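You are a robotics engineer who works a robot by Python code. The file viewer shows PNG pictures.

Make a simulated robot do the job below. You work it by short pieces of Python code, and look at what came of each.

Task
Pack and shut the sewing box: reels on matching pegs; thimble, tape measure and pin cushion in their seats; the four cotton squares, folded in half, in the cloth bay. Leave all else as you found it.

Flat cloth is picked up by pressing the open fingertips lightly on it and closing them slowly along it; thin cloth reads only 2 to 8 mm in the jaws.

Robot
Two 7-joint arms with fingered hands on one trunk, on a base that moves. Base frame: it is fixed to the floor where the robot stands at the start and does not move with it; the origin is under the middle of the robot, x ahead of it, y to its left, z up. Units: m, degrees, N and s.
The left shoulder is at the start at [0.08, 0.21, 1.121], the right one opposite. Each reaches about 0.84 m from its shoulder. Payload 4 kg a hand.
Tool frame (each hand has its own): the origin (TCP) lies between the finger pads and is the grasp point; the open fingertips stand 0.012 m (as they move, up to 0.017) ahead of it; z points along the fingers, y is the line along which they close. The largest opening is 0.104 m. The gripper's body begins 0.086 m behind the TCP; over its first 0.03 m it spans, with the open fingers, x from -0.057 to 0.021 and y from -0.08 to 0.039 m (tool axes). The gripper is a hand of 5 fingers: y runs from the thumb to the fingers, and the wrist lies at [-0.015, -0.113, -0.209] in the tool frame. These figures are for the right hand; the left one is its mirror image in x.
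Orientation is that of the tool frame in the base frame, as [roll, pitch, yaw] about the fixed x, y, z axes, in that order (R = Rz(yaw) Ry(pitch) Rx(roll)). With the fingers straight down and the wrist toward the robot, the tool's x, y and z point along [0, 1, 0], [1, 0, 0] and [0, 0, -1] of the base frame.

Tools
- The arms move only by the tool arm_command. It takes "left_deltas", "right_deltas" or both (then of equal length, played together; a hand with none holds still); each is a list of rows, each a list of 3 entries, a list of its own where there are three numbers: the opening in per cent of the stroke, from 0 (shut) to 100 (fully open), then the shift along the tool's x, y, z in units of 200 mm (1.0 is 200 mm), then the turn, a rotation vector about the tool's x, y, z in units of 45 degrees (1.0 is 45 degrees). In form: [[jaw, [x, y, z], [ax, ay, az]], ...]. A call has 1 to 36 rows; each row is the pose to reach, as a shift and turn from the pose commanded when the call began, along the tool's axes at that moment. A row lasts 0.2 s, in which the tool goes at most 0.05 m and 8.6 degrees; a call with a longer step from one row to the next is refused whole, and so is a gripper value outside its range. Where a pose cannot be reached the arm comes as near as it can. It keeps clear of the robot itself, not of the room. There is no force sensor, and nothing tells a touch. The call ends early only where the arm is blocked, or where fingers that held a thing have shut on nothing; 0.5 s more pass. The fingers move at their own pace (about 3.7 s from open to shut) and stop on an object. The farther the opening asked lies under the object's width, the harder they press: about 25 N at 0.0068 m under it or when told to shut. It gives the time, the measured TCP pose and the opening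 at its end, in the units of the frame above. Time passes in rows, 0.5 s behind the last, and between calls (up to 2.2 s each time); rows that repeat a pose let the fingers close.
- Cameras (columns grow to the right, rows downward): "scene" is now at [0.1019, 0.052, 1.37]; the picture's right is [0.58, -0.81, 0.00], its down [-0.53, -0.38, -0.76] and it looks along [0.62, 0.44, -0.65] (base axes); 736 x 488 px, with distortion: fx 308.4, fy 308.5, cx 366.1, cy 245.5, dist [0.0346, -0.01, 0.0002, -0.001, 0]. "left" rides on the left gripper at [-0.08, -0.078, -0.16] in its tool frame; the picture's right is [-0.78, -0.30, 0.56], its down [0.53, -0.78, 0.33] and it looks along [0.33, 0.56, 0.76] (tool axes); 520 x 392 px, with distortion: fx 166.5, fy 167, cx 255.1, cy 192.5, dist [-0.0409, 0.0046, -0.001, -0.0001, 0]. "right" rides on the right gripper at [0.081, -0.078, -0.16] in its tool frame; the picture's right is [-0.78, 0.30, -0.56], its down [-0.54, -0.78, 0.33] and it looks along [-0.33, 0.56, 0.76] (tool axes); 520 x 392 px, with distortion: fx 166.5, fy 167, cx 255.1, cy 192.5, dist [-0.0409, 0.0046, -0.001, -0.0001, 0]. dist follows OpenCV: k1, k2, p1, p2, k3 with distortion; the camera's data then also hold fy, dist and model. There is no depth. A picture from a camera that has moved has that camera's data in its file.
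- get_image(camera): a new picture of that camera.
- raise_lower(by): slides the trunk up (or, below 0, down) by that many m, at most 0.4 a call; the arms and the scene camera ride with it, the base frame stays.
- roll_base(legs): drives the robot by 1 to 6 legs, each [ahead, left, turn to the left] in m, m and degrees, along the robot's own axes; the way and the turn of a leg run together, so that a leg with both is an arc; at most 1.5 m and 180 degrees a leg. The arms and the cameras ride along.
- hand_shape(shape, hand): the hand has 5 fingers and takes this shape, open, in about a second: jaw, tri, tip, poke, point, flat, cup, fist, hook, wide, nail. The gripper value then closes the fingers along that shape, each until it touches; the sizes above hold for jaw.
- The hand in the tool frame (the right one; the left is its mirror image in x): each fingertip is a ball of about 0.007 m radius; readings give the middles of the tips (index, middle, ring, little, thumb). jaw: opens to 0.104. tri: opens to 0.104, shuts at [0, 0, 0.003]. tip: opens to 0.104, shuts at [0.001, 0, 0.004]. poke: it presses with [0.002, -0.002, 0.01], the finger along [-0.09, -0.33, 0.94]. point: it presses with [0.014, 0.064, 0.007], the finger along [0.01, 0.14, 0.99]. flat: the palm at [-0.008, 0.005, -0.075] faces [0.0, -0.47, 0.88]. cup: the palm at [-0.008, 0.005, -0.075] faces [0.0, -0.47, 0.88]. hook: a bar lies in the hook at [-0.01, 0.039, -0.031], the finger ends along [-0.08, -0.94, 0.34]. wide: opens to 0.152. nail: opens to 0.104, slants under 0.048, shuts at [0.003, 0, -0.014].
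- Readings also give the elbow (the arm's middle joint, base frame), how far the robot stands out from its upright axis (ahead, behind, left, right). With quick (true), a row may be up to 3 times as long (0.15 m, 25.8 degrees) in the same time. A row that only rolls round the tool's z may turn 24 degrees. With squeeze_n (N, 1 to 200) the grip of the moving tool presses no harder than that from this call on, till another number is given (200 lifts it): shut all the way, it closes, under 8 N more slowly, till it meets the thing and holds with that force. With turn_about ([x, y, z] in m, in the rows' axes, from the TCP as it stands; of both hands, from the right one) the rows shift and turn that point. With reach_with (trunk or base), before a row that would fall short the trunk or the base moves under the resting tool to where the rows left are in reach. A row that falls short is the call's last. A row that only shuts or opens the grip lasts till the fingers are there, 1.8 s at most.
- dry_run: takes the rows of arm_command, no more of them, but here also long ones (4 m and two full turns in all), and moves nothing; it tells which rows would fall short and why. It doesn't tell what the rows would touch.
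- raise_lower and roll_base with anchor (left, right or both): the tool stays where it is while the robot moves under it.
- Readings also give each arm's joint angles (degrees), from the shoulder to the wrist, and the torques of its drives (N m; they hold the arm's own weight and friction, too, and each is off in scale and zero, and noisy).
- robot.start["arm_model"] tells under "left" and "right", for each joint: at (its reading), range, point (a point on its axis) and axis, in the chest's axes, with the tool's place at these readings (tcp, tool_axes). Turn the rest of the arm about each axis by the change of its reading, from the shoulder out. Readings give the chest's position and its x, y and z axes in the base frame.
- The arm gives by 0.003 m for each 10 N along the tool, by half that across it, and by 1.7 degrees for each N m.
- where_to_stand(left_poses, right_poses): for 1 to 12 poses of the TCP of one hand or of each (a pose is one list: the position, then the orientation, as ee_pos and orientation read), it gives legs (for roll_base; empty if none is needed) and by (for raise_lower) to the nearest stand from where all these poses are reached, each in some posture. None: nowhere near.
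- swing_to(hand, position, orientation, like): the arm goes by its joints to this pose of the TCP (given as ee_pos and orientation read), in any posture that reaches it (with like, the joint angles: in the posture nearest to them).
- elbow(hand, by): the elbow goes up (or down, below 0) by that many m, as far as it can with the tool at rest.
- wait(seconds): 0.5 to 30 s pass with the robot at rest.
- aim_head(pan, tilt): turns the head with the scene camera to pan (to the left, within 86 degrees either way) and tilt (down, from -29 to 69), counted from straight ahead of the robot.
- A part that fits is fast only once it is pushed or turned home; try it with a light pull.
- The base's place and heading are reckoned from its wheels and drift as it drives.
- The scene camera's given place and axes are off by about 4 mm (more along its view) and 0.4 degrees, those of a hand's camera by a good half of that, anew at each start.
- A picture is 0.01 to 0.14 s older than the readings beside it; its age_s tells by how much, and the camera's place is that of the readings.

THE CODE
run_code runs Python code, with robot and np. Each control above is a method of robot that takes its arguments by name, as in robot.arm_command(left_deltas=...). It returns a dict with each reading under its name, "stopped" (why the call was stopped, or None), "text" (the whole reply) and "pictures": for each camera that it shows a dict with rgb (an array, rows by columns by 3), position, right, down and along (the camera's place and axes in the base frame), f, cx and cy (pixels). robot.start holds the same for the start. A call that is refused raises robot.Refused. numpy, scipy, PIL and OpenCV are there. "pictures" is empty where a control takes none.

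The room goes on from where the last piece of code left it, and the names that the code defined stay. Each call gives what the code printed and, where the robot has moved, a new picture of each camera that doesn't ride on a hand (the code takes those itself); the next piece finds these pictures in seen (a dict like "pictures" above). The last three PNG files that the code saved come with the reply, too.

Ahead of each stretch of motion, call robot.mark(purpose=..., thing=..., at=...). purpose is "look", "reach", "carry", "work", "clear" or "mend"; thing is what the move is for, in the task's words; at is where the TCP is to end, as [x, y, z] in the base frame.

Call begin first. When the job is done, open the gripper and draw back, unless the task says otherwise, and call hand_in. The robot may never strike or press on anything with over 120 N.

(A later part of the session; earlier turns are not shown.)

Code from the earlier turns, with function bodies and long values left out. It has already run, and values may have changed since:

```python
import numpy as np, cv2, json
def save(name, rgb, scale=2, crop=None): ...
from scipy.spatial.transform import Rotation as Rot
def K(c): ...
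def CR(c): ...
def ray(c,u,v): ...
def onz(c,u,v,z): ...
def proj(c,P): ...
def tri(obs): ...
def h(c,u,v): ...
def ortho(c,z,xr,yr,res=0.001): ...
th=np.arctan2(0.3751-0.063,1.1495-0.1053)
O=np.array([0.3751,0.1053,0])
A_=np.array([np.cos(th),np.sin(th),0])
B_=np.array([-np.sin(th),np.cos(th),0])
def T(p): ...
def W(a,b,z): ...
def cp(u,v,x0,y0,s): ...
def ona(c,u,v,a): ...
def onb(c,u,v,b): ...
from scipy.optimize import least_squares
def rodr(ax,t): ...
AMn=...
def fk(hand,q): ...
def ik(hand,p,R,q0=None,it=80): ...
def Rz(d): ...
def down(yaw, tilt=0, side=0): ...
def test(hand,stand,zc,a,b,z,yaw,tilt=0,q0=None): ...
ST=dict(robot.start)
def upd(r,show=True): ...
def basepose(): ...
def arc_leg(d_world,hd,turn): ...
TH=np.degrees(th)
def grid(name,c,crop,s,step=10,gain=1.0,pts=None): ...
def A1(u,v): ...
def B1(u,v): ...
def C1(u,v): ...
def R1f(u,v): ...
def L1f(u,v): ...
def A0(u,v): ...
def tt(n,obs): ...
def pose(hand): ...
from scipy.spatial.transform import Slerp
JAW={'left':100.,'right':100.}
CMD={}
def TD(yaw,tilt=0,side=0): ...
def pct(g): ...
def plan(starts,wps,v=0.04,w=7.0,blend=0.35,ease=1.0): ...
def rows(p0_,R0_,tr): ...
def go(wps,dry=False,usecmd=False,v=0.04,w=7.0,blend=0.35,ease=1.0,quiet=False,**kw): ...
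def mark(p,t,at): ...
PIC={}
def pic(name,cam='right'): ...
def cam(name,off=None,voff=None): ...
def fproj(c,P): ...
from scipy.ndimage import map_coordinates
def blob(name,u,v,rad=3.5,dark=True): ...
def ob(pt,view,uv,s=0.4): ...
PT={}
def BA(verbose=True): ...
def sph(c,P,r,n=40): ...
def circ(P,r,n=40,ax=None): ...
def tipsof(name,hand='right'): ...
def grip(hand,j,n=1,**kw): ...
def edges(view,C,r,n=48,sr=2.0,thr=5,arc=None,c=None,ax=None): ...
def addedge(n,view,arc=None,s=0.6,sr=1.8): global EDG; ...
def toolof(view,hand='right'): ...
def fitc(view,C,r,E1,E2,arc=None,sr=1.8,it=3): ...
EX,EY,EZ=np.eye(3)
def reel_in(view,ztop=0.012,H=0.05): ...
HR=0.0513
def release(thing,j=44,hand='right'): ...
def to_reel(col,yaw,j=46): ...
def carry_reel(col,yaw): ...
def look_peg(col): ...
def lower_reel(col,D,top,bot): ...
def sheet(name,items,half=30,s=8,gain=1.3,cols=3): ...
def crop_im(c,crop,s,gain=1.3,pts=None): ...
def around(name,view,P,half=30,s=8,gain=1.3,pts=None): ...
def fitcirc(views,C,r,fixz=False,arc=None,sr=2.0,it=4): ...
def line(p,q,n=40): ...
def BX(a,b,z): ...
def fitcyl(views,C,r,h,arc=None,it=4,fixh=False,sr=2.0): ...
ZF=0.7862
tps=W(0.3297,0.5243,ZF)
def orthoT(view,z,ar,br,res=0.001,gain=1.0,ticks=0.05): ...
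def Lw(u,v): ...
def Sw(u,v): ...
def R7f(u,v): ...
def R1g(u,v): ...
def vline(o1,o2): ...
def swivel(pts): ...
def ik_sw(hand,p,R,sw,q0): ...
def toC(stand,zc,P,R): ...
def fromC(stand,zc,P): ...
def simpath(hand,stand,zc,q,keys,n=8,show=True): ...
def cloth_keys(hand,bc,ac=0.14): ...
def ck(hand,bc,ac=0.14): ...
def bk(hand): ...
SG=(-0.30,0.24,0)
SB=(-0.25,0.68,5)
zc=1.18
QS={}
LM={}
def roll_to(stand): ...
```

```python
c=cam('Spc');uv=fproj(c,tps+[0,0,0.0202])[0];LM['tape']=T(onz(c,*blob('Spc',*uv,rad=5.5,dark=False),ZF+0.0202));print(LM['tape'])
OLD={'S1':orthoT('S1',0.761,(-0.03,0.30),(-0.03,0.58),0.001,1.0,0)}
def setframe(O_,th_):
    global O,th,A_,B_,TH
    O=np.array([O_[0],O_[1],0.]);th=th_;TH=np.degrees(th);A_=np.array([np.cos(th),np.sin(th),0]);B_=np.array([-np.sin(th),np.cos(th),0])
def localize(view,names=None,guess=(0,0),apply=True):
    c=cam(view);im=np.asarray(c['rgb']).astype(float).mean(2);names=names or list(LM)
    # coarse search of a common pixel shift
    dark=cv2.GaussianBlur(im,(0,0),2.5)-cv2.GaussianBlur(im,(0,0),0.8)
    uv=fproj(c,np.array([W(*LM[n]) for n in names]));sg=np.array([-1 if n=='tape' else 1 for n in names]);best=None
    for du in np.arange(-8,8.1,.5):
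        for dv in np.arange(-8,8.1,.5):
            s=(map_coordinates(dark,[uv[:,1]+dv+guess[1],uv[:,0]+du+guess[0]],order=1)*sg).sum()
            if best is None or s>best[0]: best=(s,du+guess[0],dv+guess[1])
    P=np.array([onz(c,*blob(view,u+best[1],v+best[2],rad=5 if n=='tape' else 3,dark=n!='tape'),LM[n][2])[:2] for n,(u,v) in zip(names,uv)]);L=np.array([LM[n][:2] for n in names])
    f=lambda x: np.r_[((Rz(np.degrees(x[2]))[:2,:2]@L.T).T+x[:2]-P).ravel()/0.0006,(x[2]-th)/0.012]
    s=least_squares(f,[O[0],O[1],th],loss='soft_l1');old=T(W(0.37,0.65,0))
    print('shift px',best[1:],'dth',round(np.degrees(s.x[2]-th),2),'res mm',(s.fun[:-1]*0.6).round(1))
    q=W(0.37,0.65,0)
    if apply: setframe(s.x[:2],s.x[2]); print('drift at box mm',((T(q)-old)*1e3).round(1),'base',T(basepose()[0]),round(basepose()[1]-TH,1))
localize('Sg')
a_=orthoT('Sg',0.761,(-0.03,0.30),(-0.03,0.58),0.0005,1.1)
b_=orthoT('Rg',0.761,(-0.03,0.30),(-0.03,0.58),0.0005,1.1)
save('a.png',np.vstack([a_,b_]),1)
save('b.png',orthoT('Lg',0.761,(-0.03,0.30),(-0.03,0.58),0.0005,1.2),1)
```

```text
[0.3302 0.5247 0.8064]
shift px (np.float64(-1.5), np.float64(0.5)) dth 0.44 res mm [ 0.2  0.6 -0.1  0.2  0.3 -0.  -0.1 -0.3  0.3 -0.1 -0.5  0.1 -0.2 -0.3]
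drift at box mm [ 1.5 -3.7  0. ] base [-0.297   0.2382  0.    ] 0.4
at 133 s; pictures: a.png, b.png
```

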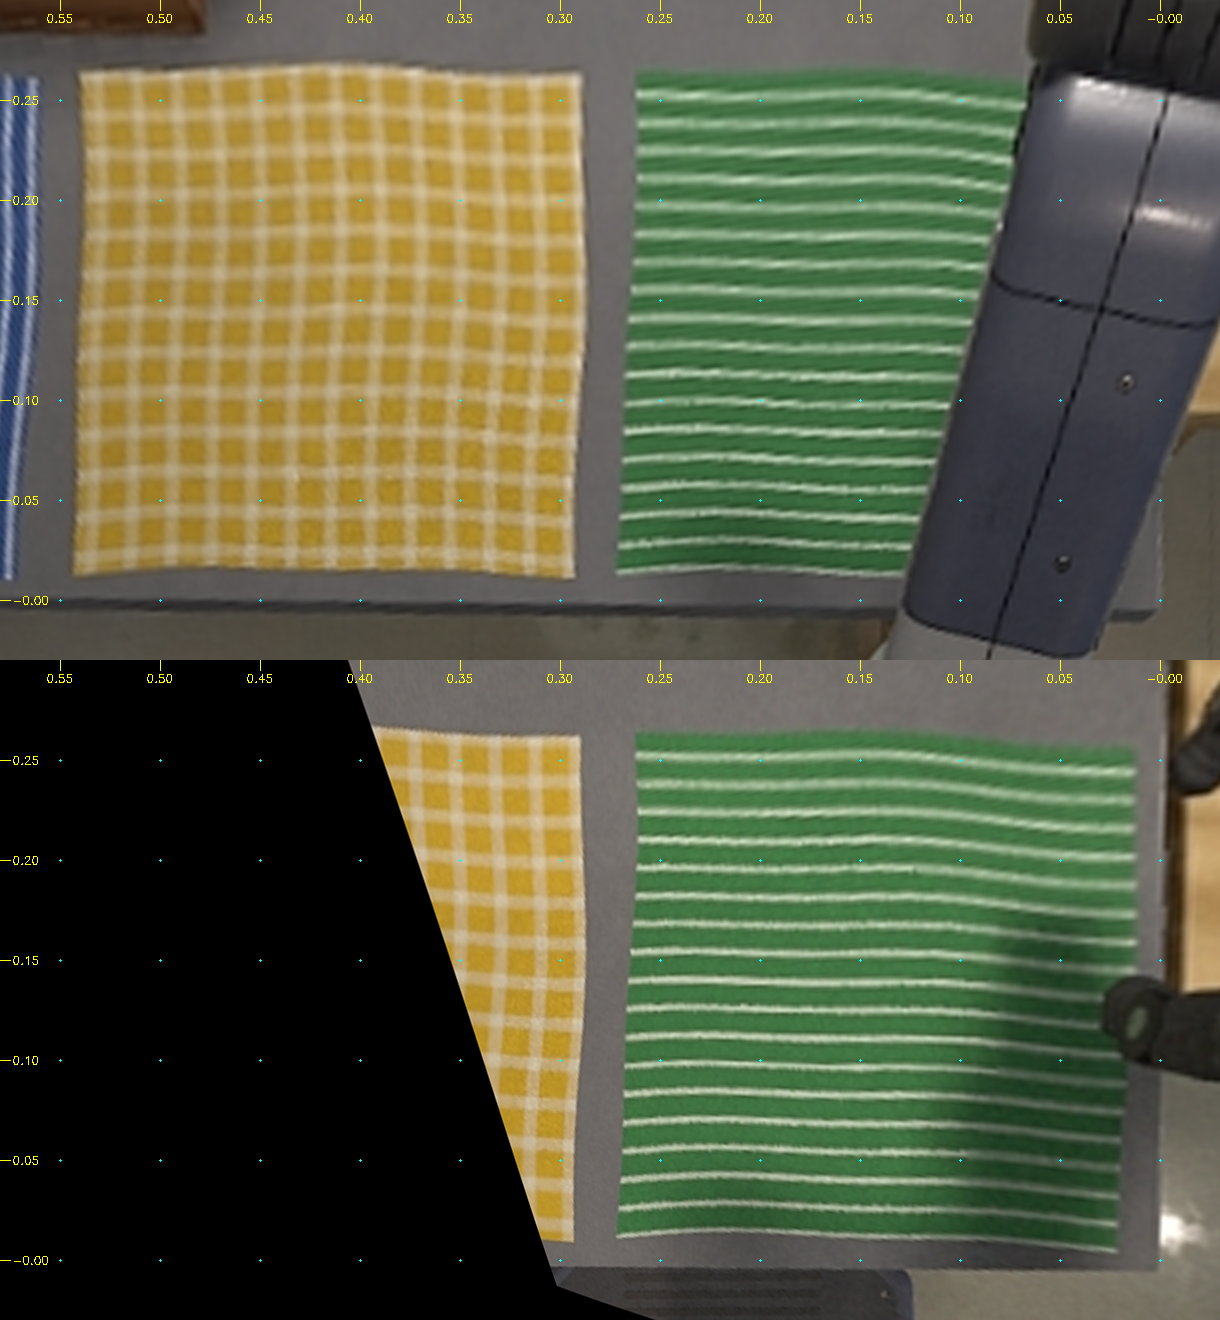

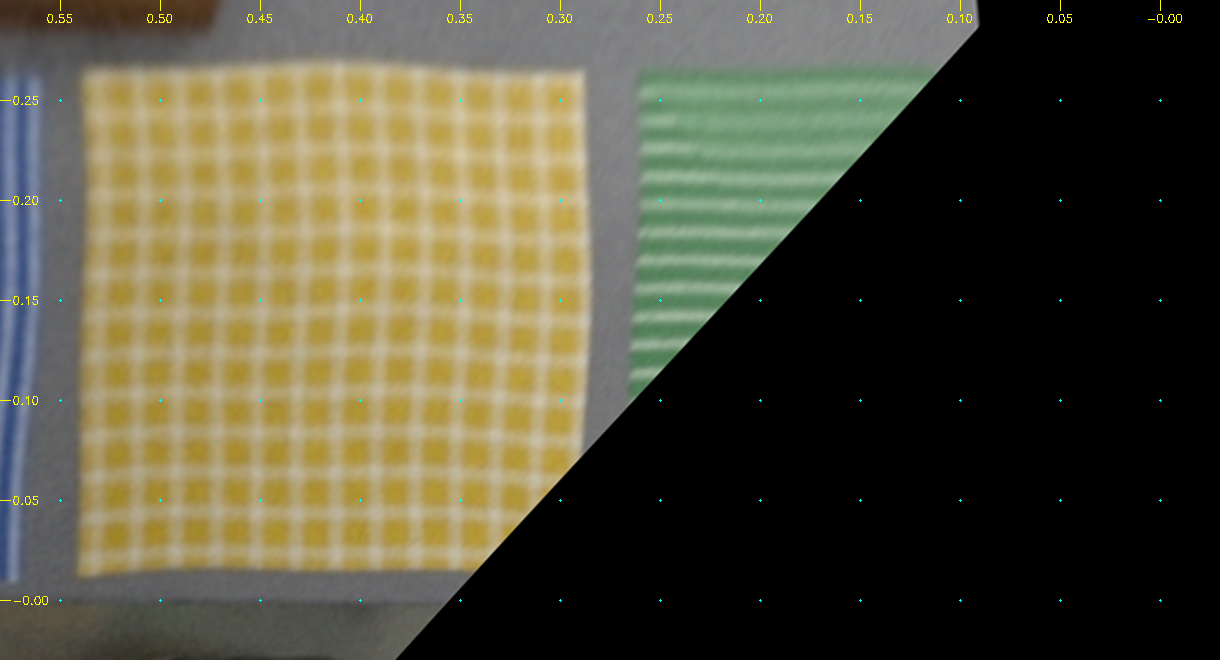

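```python
def eul(R): return [float(x) for x in Rot.from_matrix(R).as_euler('xyz',degrees=True)]
def standnow():
    p,hd=basepose();c=T(ST['chest position']);return (c[0],c[1],hd-TH),c[2]
def RT(R): return Rz(-TH)@R
def swing(hand,P,R,sw,q0,check=False):
    st,zc=standnow();q,c_=ik_sw(hand,*toC(st,zc,T(P),RT(R)),sw,np.array(q0,float));print(hand,q.round(0),c_)
    if check:
        qa=np.array(ST[hand+'_joint angles'])
        for t in np.linspace(0,1,6):
            p,R_,pts,_=fk(hand,qa+(q-qa)*t);print('    swing',fromC(st,zc,p).round(2),R_[:,2].round(2),fromC(st,zc,pts[3]).round(2))
        return
    r=upd(robot.swing_to(hand=hand,position=[float(x) for x in P],orientation=eul(R),like=[float(x) for x in q]))
    CMD[hand]=(np.array(P),R);print(T(pose(hand)[0]),ST[hand+'_joint angles'],'elbow',T(ST[hand+'_elbow']).round(2),ST['clock']);return r
PL=W(0.138,0.241,0.7725);PR=W(0.1312,0.040,0.7725);RL=TD(-10);RR=TD(6)
up=np.array([0,0,0.065])
swing('right',PR+up,RR,-35,QS['right'],True);swing('left',PL+up,RL,-15,QS['left'],True)
mark('reach','green cotton square',PR)
swing('right',PR+up,RR,-35,QS['right'])
mark('reach','green cotton square',PL)
upd(robot.hand_shape(shape='tri',hand='left'))
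swing('left',PL+up,RL,-15,QS['left'])
pic('Lg1','left');pic('Rg1','right')
save('a.png',np.hstack([PIC['Lg1']['rgb'],PIC['Rg1']['rgb']]),1.5)
```

```text
right [ 83.  30. -97. 119.  19. -77.  21.] 4.887308044774736e-24
    swing [0.14 0.1  0.93] [ 0.01  0.   -1.  ] [-0.17  0.18  0.92]
    swing [0.22 0.08 1.01] [ 0.31 -0.02 -0.95] [-0.1   0.12  0.92]
    swing [0.25 0.06 1.05] [ 0.46 -0.09 -0.89] [-0.07  0.04  0.92]
    swing [0.25 0.05 1.02] [ 0.44 -0.14 -0.89] [-0.09 -0.04  0.92]
    swing [0.21 0.04 0.94] [ 0.28 -0.13 -0.95] [-0.14 -0.1   0.92]
    swing [0.13 0.04 0.84] [-0.  0. -1.] [-0.22 -0.13  0.92]
left [-76.  19.  49. 106. -22. -81.  10.] 6.654444144376853e-28
    swing [0.06 0.67 0.99] [ 0.  0. -1.] [-0.24  0.66  0.97]
    swing [0.18 0.6  1.03] [ 0.22 -0.05 -0.97] [-0.13  0.62  0.95]
    swing [0.24 0.49 1.03] [ 0.29 -0.19 -0.94] [-0.07  0.52  0.93]
    swing [0.25 0.38 0.99] [ 0.21 -0.27 -0.94] [-0.09  0.43  0.91]
    swing [0.21 0.28 0.91] [ 0.07 -0.21 -0.97] [-0.14  0.37  0.9 ]
    swing [0.14 0.24 0.84] [ 0.  0. -1.] [-0.21  0.37  0.89]
right [ 83.  30. -97. 119.  19. -77.  21.] 4.887308044774736e-24
[0.1314 0.0401 0.8381] [83.9, 29.4, -96.9, 119.2, 18.5, -76.9, 20.4] elbow [-0.22 -0.12  0.92] 138.0
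left [-76.  19.  49. 106. -22. -81.  10.] 1.490137649322227e-27
[0.138  0.2408 0.8375] [-75.7, 18.3, 47.6, 105.9, -22.6, -81.4, 10.8] elbow [-0.21  0.37  0.89] 145.5
at 146 s; pictures: scene, a.png
```

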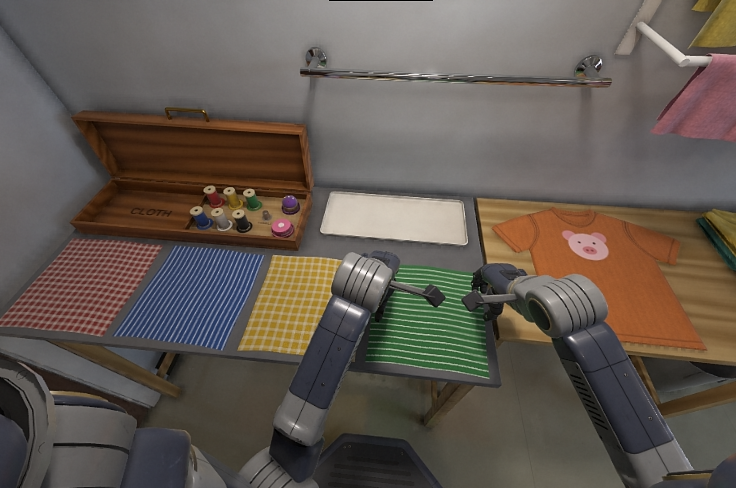

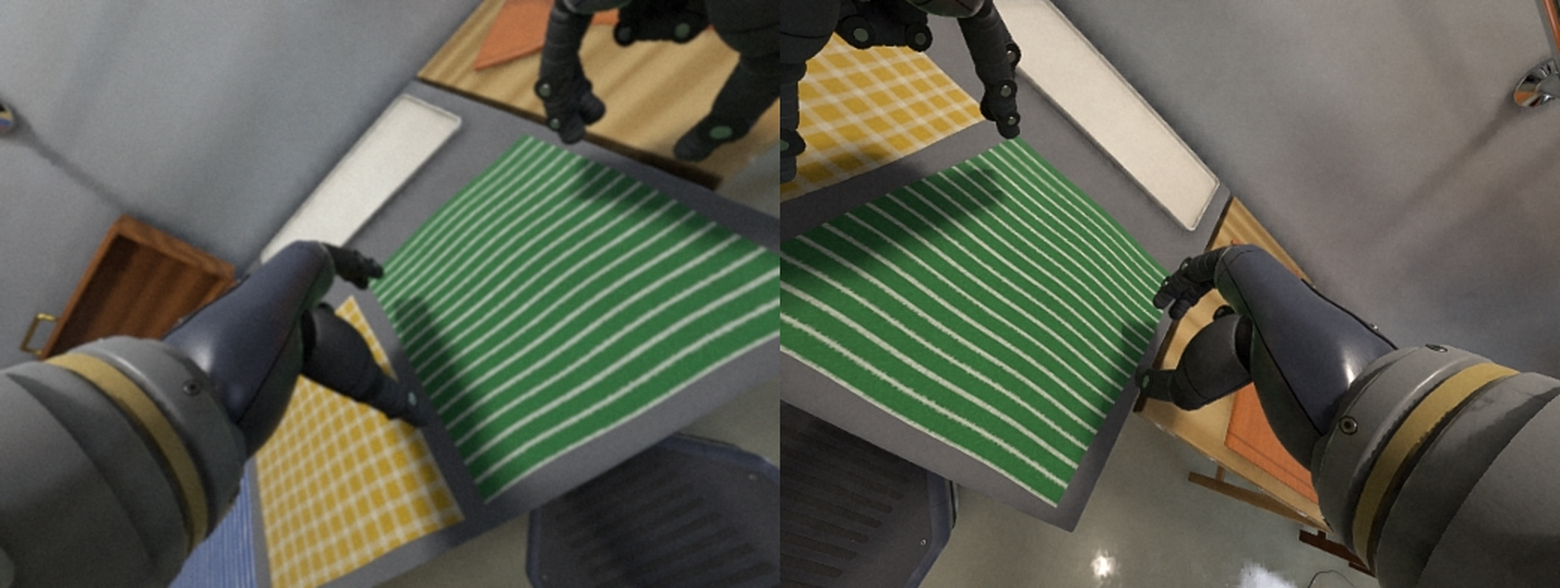

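```python
def zz(P,z): return np.array([P[0],P[1],z])
def both(name):
    pic('L'+name,'left');pic('R'+name,'right');pic('S'+name,'scene')
def status():
    for h_ in('left','right'):
        p,R=pose(h_);tp=p+np.array(ST[h_+'_fingertips'])@R.T
        print(h_,'tcp',T(p),'cmd z',round(CMD[h_][0][2],4),'gap',ST[h_+'_finger_gap'],'tips(tool)',[ST[h_+'_fingertips'][i] for i in(0,1,4)],'tip z',tp[[0,1,4],2].round(4),'tau',ST[h_+'_joint torques'])
JAW['left']=100.
go([dict(left=(zz(PL,0.776),RL,44),right=(zz(PR,0.776),RR,44))],v=0.007,ease=2)
status();both('g2')
grid('a.png',PIC['Rg2'],(0,0,300,300),4,gain=1.3);grid('b.png',PIC['Lg2'],(220,0,520,300),4,gain=1.3)
```

```text
left 11 rows; at [0.1383 0.2411 0.7757] err mm [ 0.3  0.1 -0.3] deg [-0.3 -0.2 -0.1] gap 0.0457 elbow [-0.22  0.41  0.88] chest z 1.1808
right 11 rows; at [0.1306 0.0406 0.7754] err mm [-0.6  0.6 -0.6] deg [-0.1 -0.   0.1] gap 0.045 elbow [-0.24 -0.12  0.92] chest z 1.1808
left tcp [0.1383 0.2411 0.7757] cmd z 0.776 gap 0.0457 tips(tool) [[-0.0091, 0.0302, 0.0038], [0.0085, 0.0304, 0.0042], [-0.0001, -0.0314, 0.0033]] tip z [0.7721 0.7716 0.7722] tau [-0.15, 4.82, -0.46, 5.96, -0.19, 0.84, 0.06]
right tcp [0.1306 0.0406 0.7754] cmd z 0.776 gap 0.045 tips(tool) [[0.0088, 0.03, 0.0043], [-0.0089, 0.0296, 0.004], [-0.0009, -0.0303, 0.0038]] tip z [0.7712 0.7715 0.7715] tau [-0.04, 2.44, 2.08, 6.87, -0.33, 1.09, 0.02]
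at 149 s; pictures: scene, a.png, b.png
```

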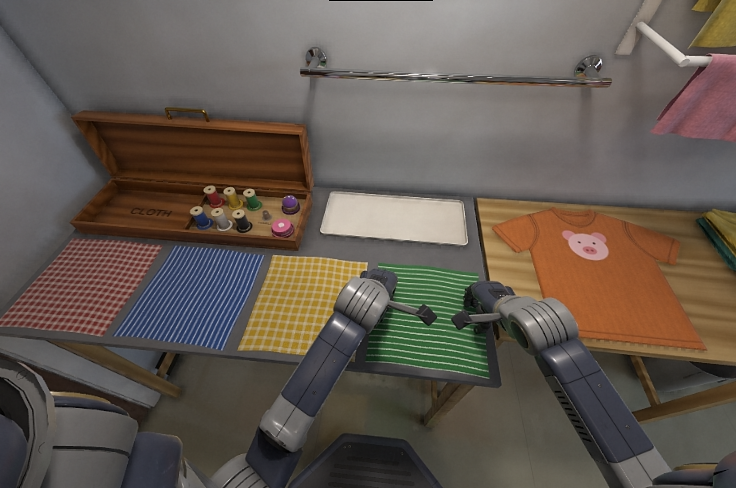

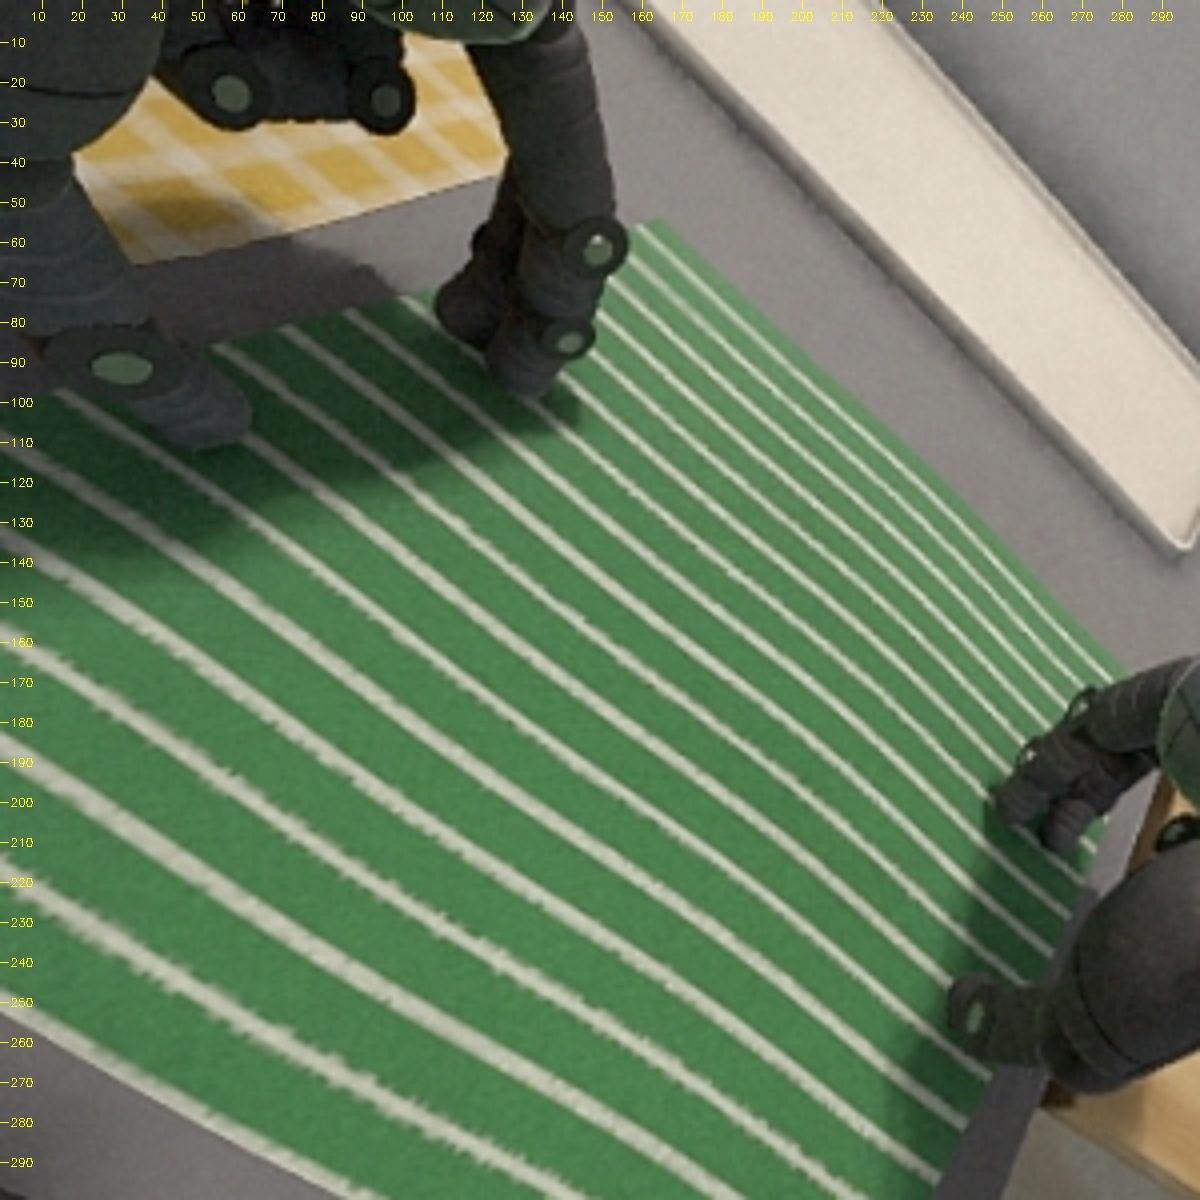

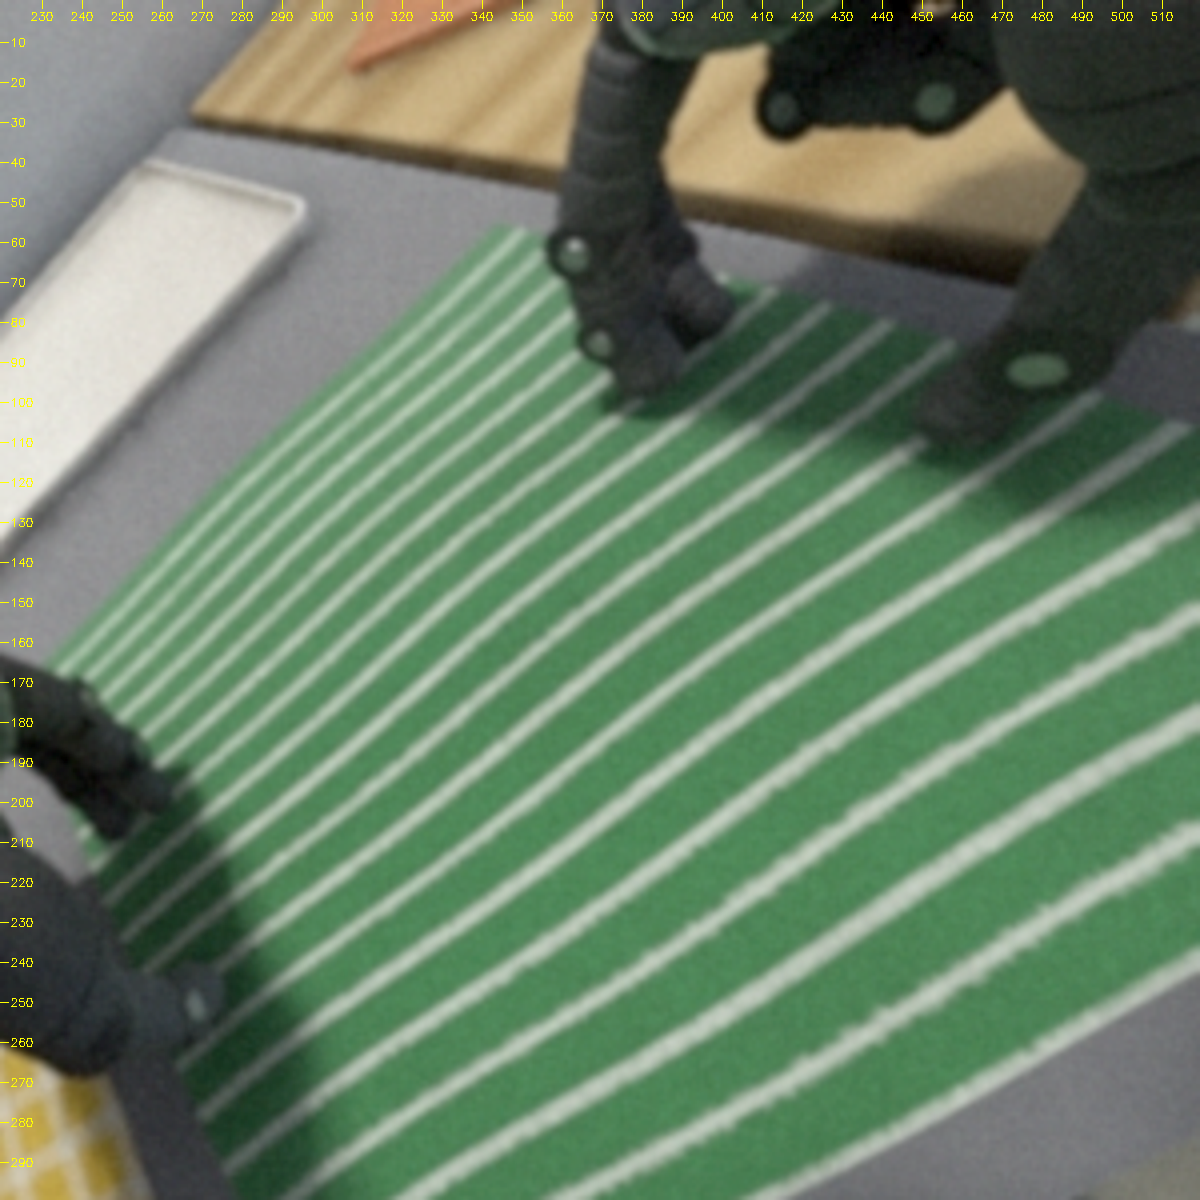

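```python
go([dict(left=(zz(PL,0.770),RL,44),right=(zz(PR,0.770),RR,44))],v=0.003,ease=0.5)
status()
```

```text
left 3 rows; at [0.1375 0.2408 0.7717] err mm [-0.5 -0.2  1.7] deg [ 0.  -0.3  0.4] gap 0.0461 elbow [-0.22  0.41  0.88] chest z 1.1802
right 3 rows; at [0.1312 0.0407 0.7722] err mm [-0.   0.7  2.2] deg [ 0.2 -0.1  0.1] gap 0.0454 elbow [-0.24 -0.13  0.93] chest z 1.1802
left tcp [0.1375 0.2408 0.7717] cmd z 0.77 gap 0.0461 tips(tool) [[-0.0091, 0.0302, 0.0038], [0.0085, 0.0304, 0.0042], [-0.0001, -0.0314, 0.0033]] tip z [0.7679 0.7675 0.7684] tau [0.13, 3.97, -0.27, 5.16, -0.15, 0.43, 0.02]
right tcp [0.1312 0.0407 0.7722] cmd z 0.77 gap 0.0454 tips(tool) [[0.0079, 0.0297, 0.0045], [-0.0089, 0.0296, 0.004], [-0.0001, -0.0308, 0.0027]] tip z [0.7676 0.7681 0.7696] tau [-0.39, 2.58, 1.55, 5.46, -0.13, 0.48, 0.04]
at 150 s; pictures: scene
```

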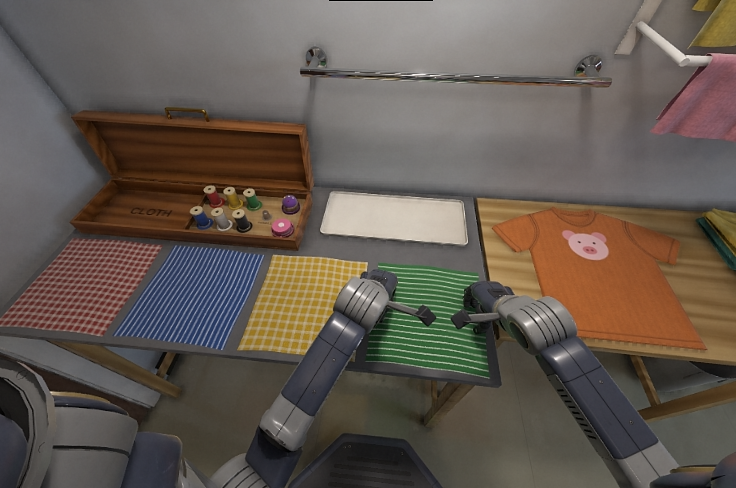

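```python
def close2(hands=('left','right'),seq=(39,34,29,24,19,14,0,0),sq=15):
    r=upd(robot.arm_command(**{h_+'_deltas':[[float(j),[0,0,0],[0,0,0]] for j in seq] for h_ in hands},squeeze_n=sq))
    for h_ in hands: JAW[h_]=0.
    print('t',ST['clock']);return r
mark('work','green cotton square',PR)
close2();status();both('g3')
grid('a.png',PIC['Rg3'],(0,0,300,300),4,gain=1.3);grid('b.png',PIC['Lg3'],(220,0,520,300),4,gain=1.3)
```

```text
STOPPED: stopped in row 7 (left hand): the held thing left the tool; the commanded pose is now the measured one
t 154.5
left tcp [0.1383 0.2408 0.7717] cmd z 0.77 gap 0.0 tips(tool) [[-0.0096, 0.0035, 0.0036], [0.0116, -0.0018, 0.0022], [0.0011, 0.0056, 0.0008]] tip z [0.7681 0.7695 0.7709] tau [0.94, 3.91, -0.16, 5.23, -0.24, 0.76, -0.01]
right tcp [0.1305 0.04   0.7725] cmd z 0.77 gap 0.0 tips(tool) [[0.0093, -0.0014, 0.0028], [-0.0081, 0.0018, 0.0035], [0.0008, -0.0038, 0.0033]] tip z [0.7697 0.769  0.7692] tau [0.34, 3.46, 2.08, 6.9, -0.48, 1.11, 0.06]
at 156 s; pictures: scene, a.png, b.png
```

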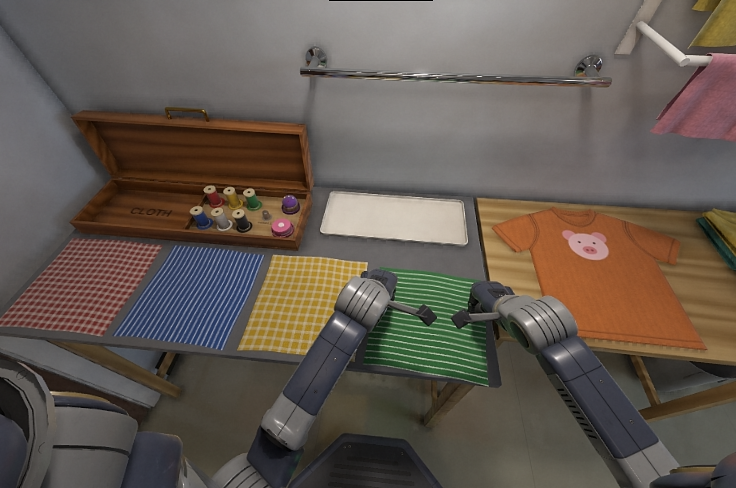

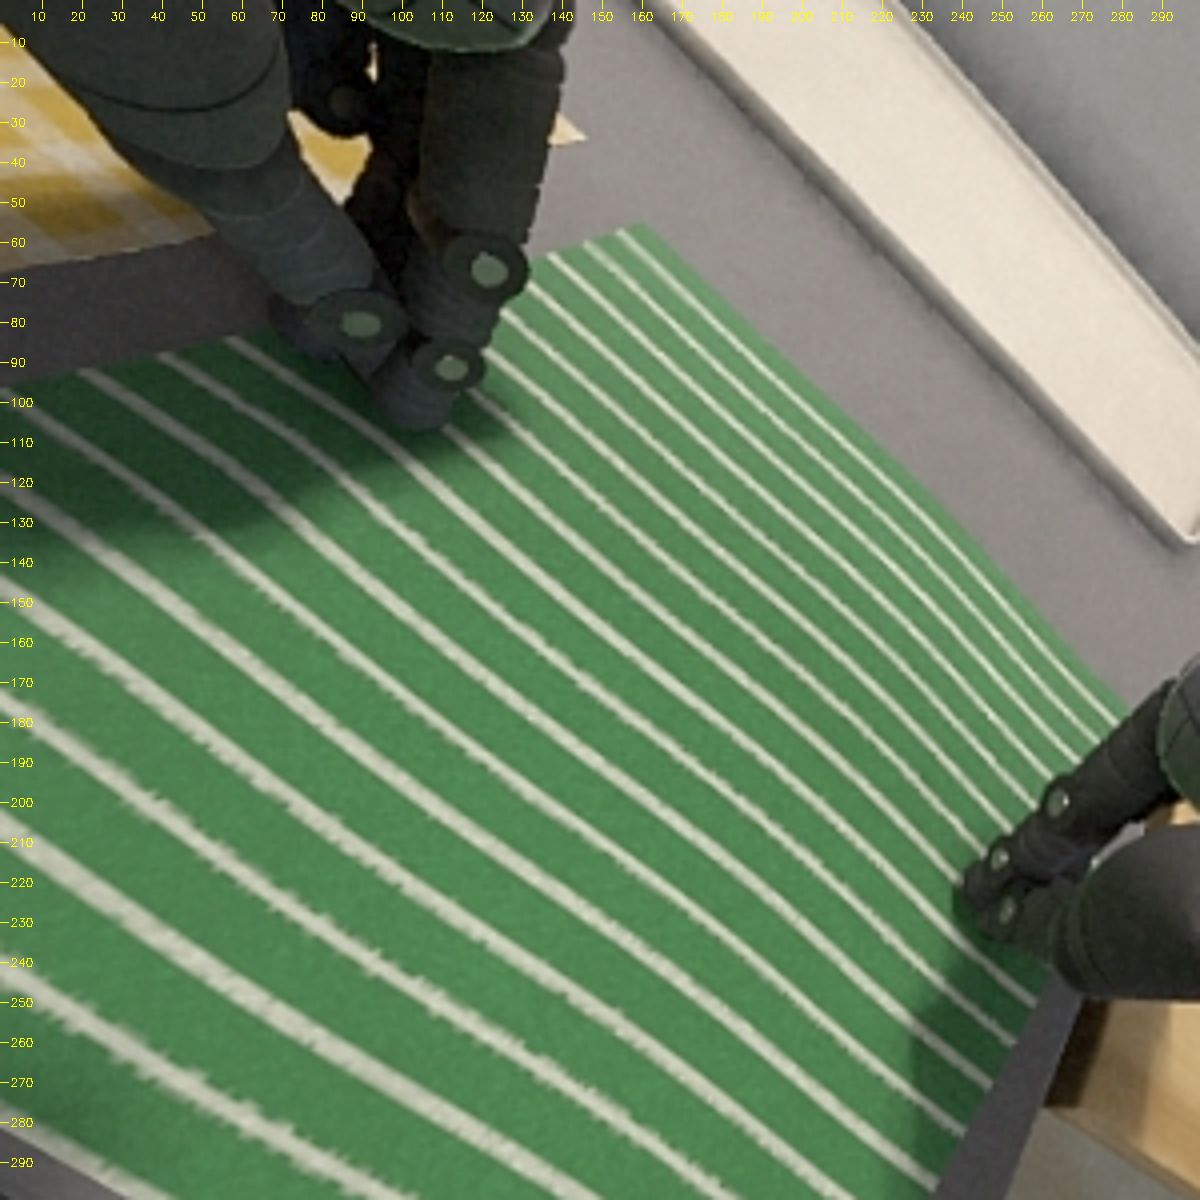

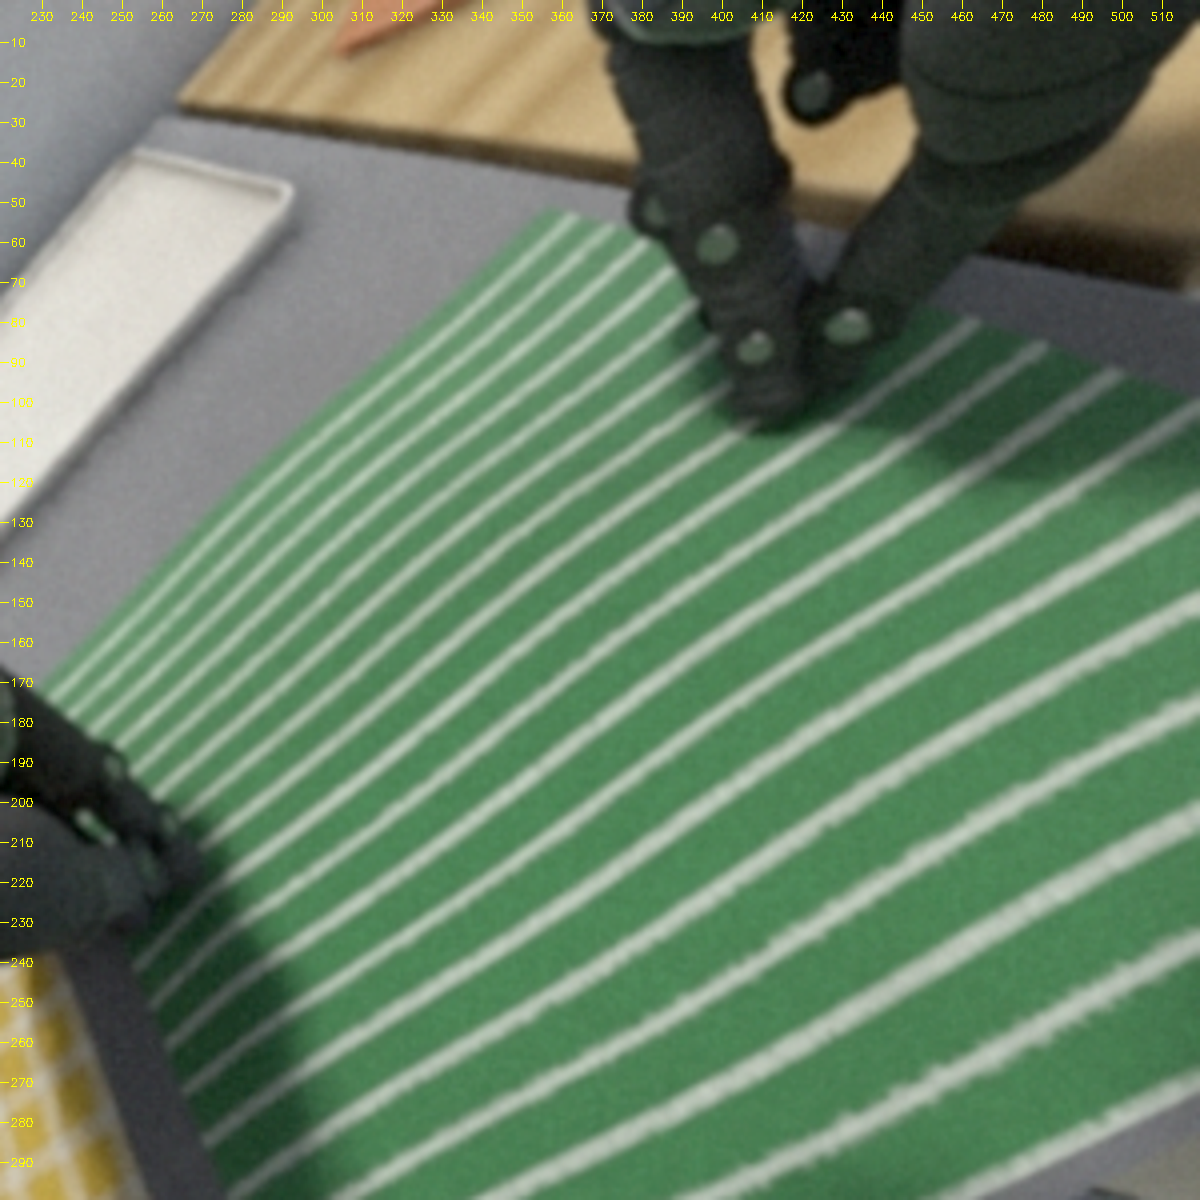

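```python
ims=[orthoT(v,0.762,(-0.04,0.29),(-0.02,0.30),0.0005,1.1) for v in['Rg2','Rg3','Sg2','Sg3']]
save('a.png',np.vstack([np.hstack(ims[:2]),np.hstack(ims[2:])]),1)
print(ST['left_orientation'],ST['right_orientation'],ST['left_joint torques'],ST['right_joint torques'])
```

```text
[-179.8, -0.2, 96.7] [-179.5, 0.0, 113.0] [0.94, 3.91, -0.16, 5.23, -0.24, 0.76, -0.01] [0.34, 3.46, 2.08, 6.9, -0.48, 1.11, 0.06]
at 156 s; pictures: a.png
```

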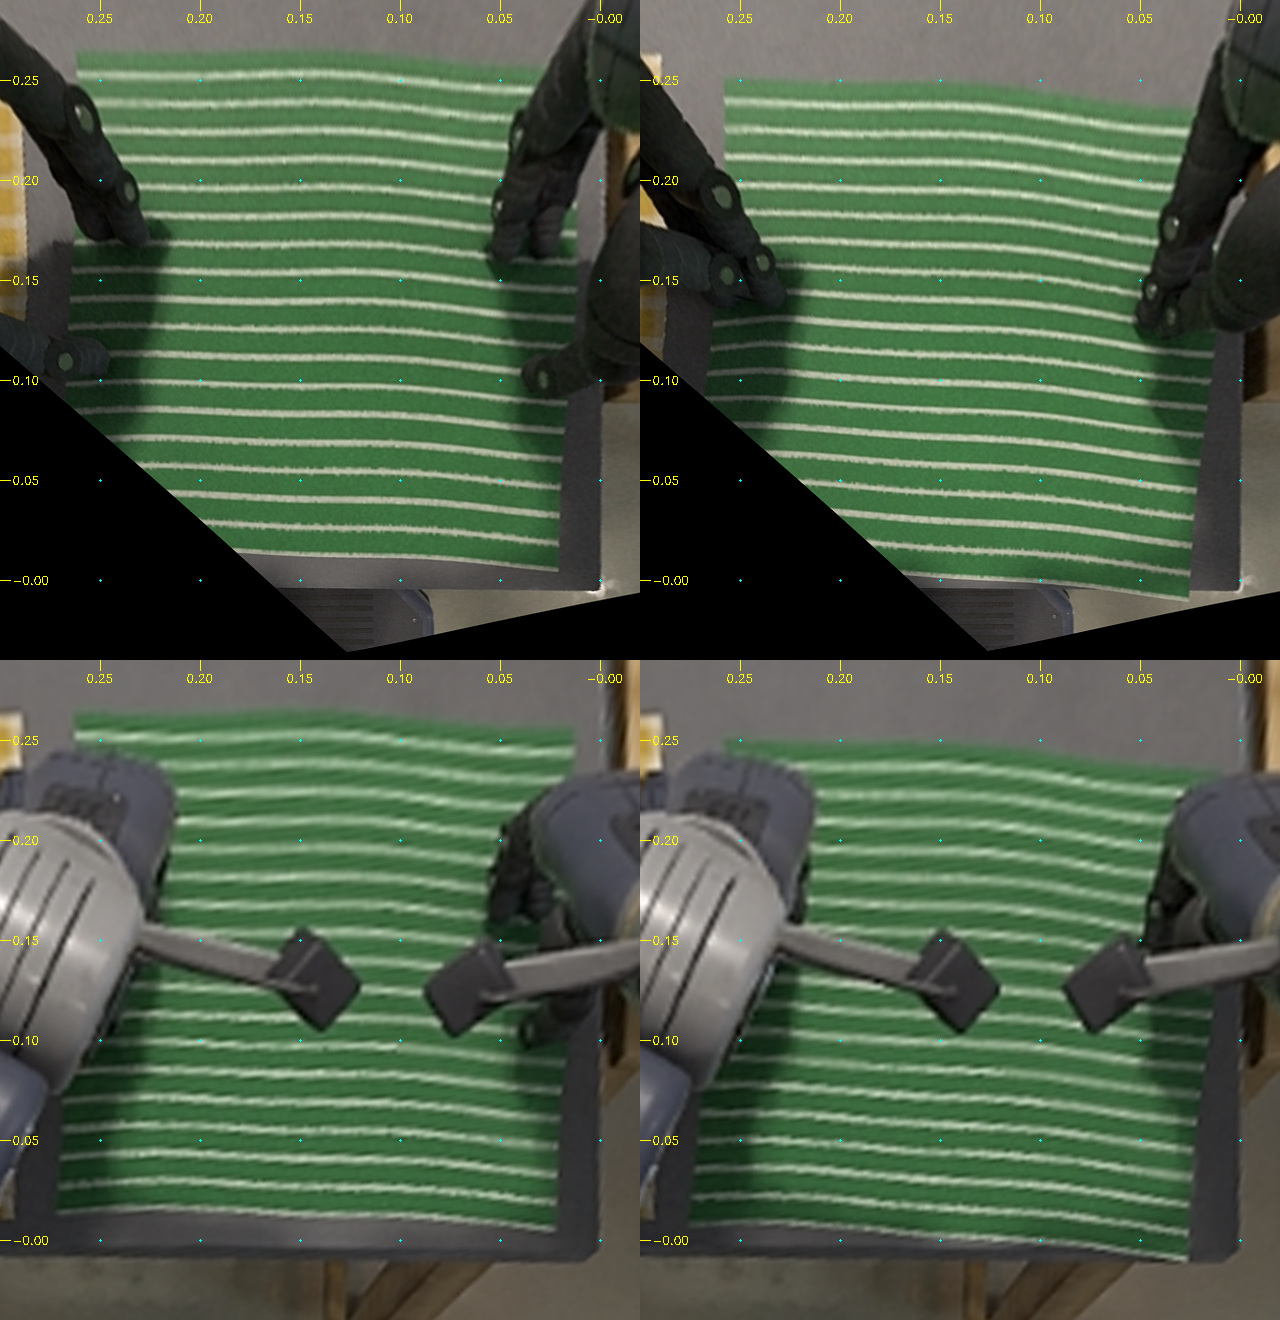

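```python
mark('mend','green cotton square',zz(PR,0.79))
go([dict(left=(zz(PL,0.79),RL,0),right=(zz(PR,0.79),RR,0))],v=0.006)
status();both('g4')
grid('a.png',PIC['Rg4'],(0,0,300,300),4,gain=1.3);grid('b.png',PIC['Lg4'],(220,0,520,300),4,gain=1.3)
```

```text
left 5 rows; at [0.1378 0.242  0.7897] err mm [-0.2  1.  -0.3] deg [-0.1  0.  -0. ] gap 0.0 elbow [-0.22  0.4   0.88] chest z 1.1801
right 5 rows; at [0.1322 0.0404 0.7897] err mm [ 1.   0.4 -0.3] deg [0.  0.  0.2] gap 0.0 elbow [-0.23 -0.13  0.93] chest z 1.1801
left tcp [0.1378 0.242  0.7897] cmd z 0.79 gap 0.0 tips(tool) [[-0.0112, 0.0039, 0.0039], [0.0103, -0.0007, 0.0015], [-0.0011, 0.0008, -0.0002]] tip z [0.7858 0.7882 0.7899] tau [0.13, 5.4, -0.46, 5.45, -0.15, 0.83, 0.05]
right tcp [0.1322 0.0404 0.7897] cmd z 0.79 gap 0.0 tips(tool) [[0.0089, 0.0019, 0.0041], [-0.0101, 0.0043, 0.0036], [-0.0008, -0.0045, 0.0023]] tip z [0.7856 0.7861 0.7874] tau [0.23, 2.91, 2.07, 6.61, -0.39, 1.08, 0.01]
at 158 s; pictures: scene, a.png, b.png
```

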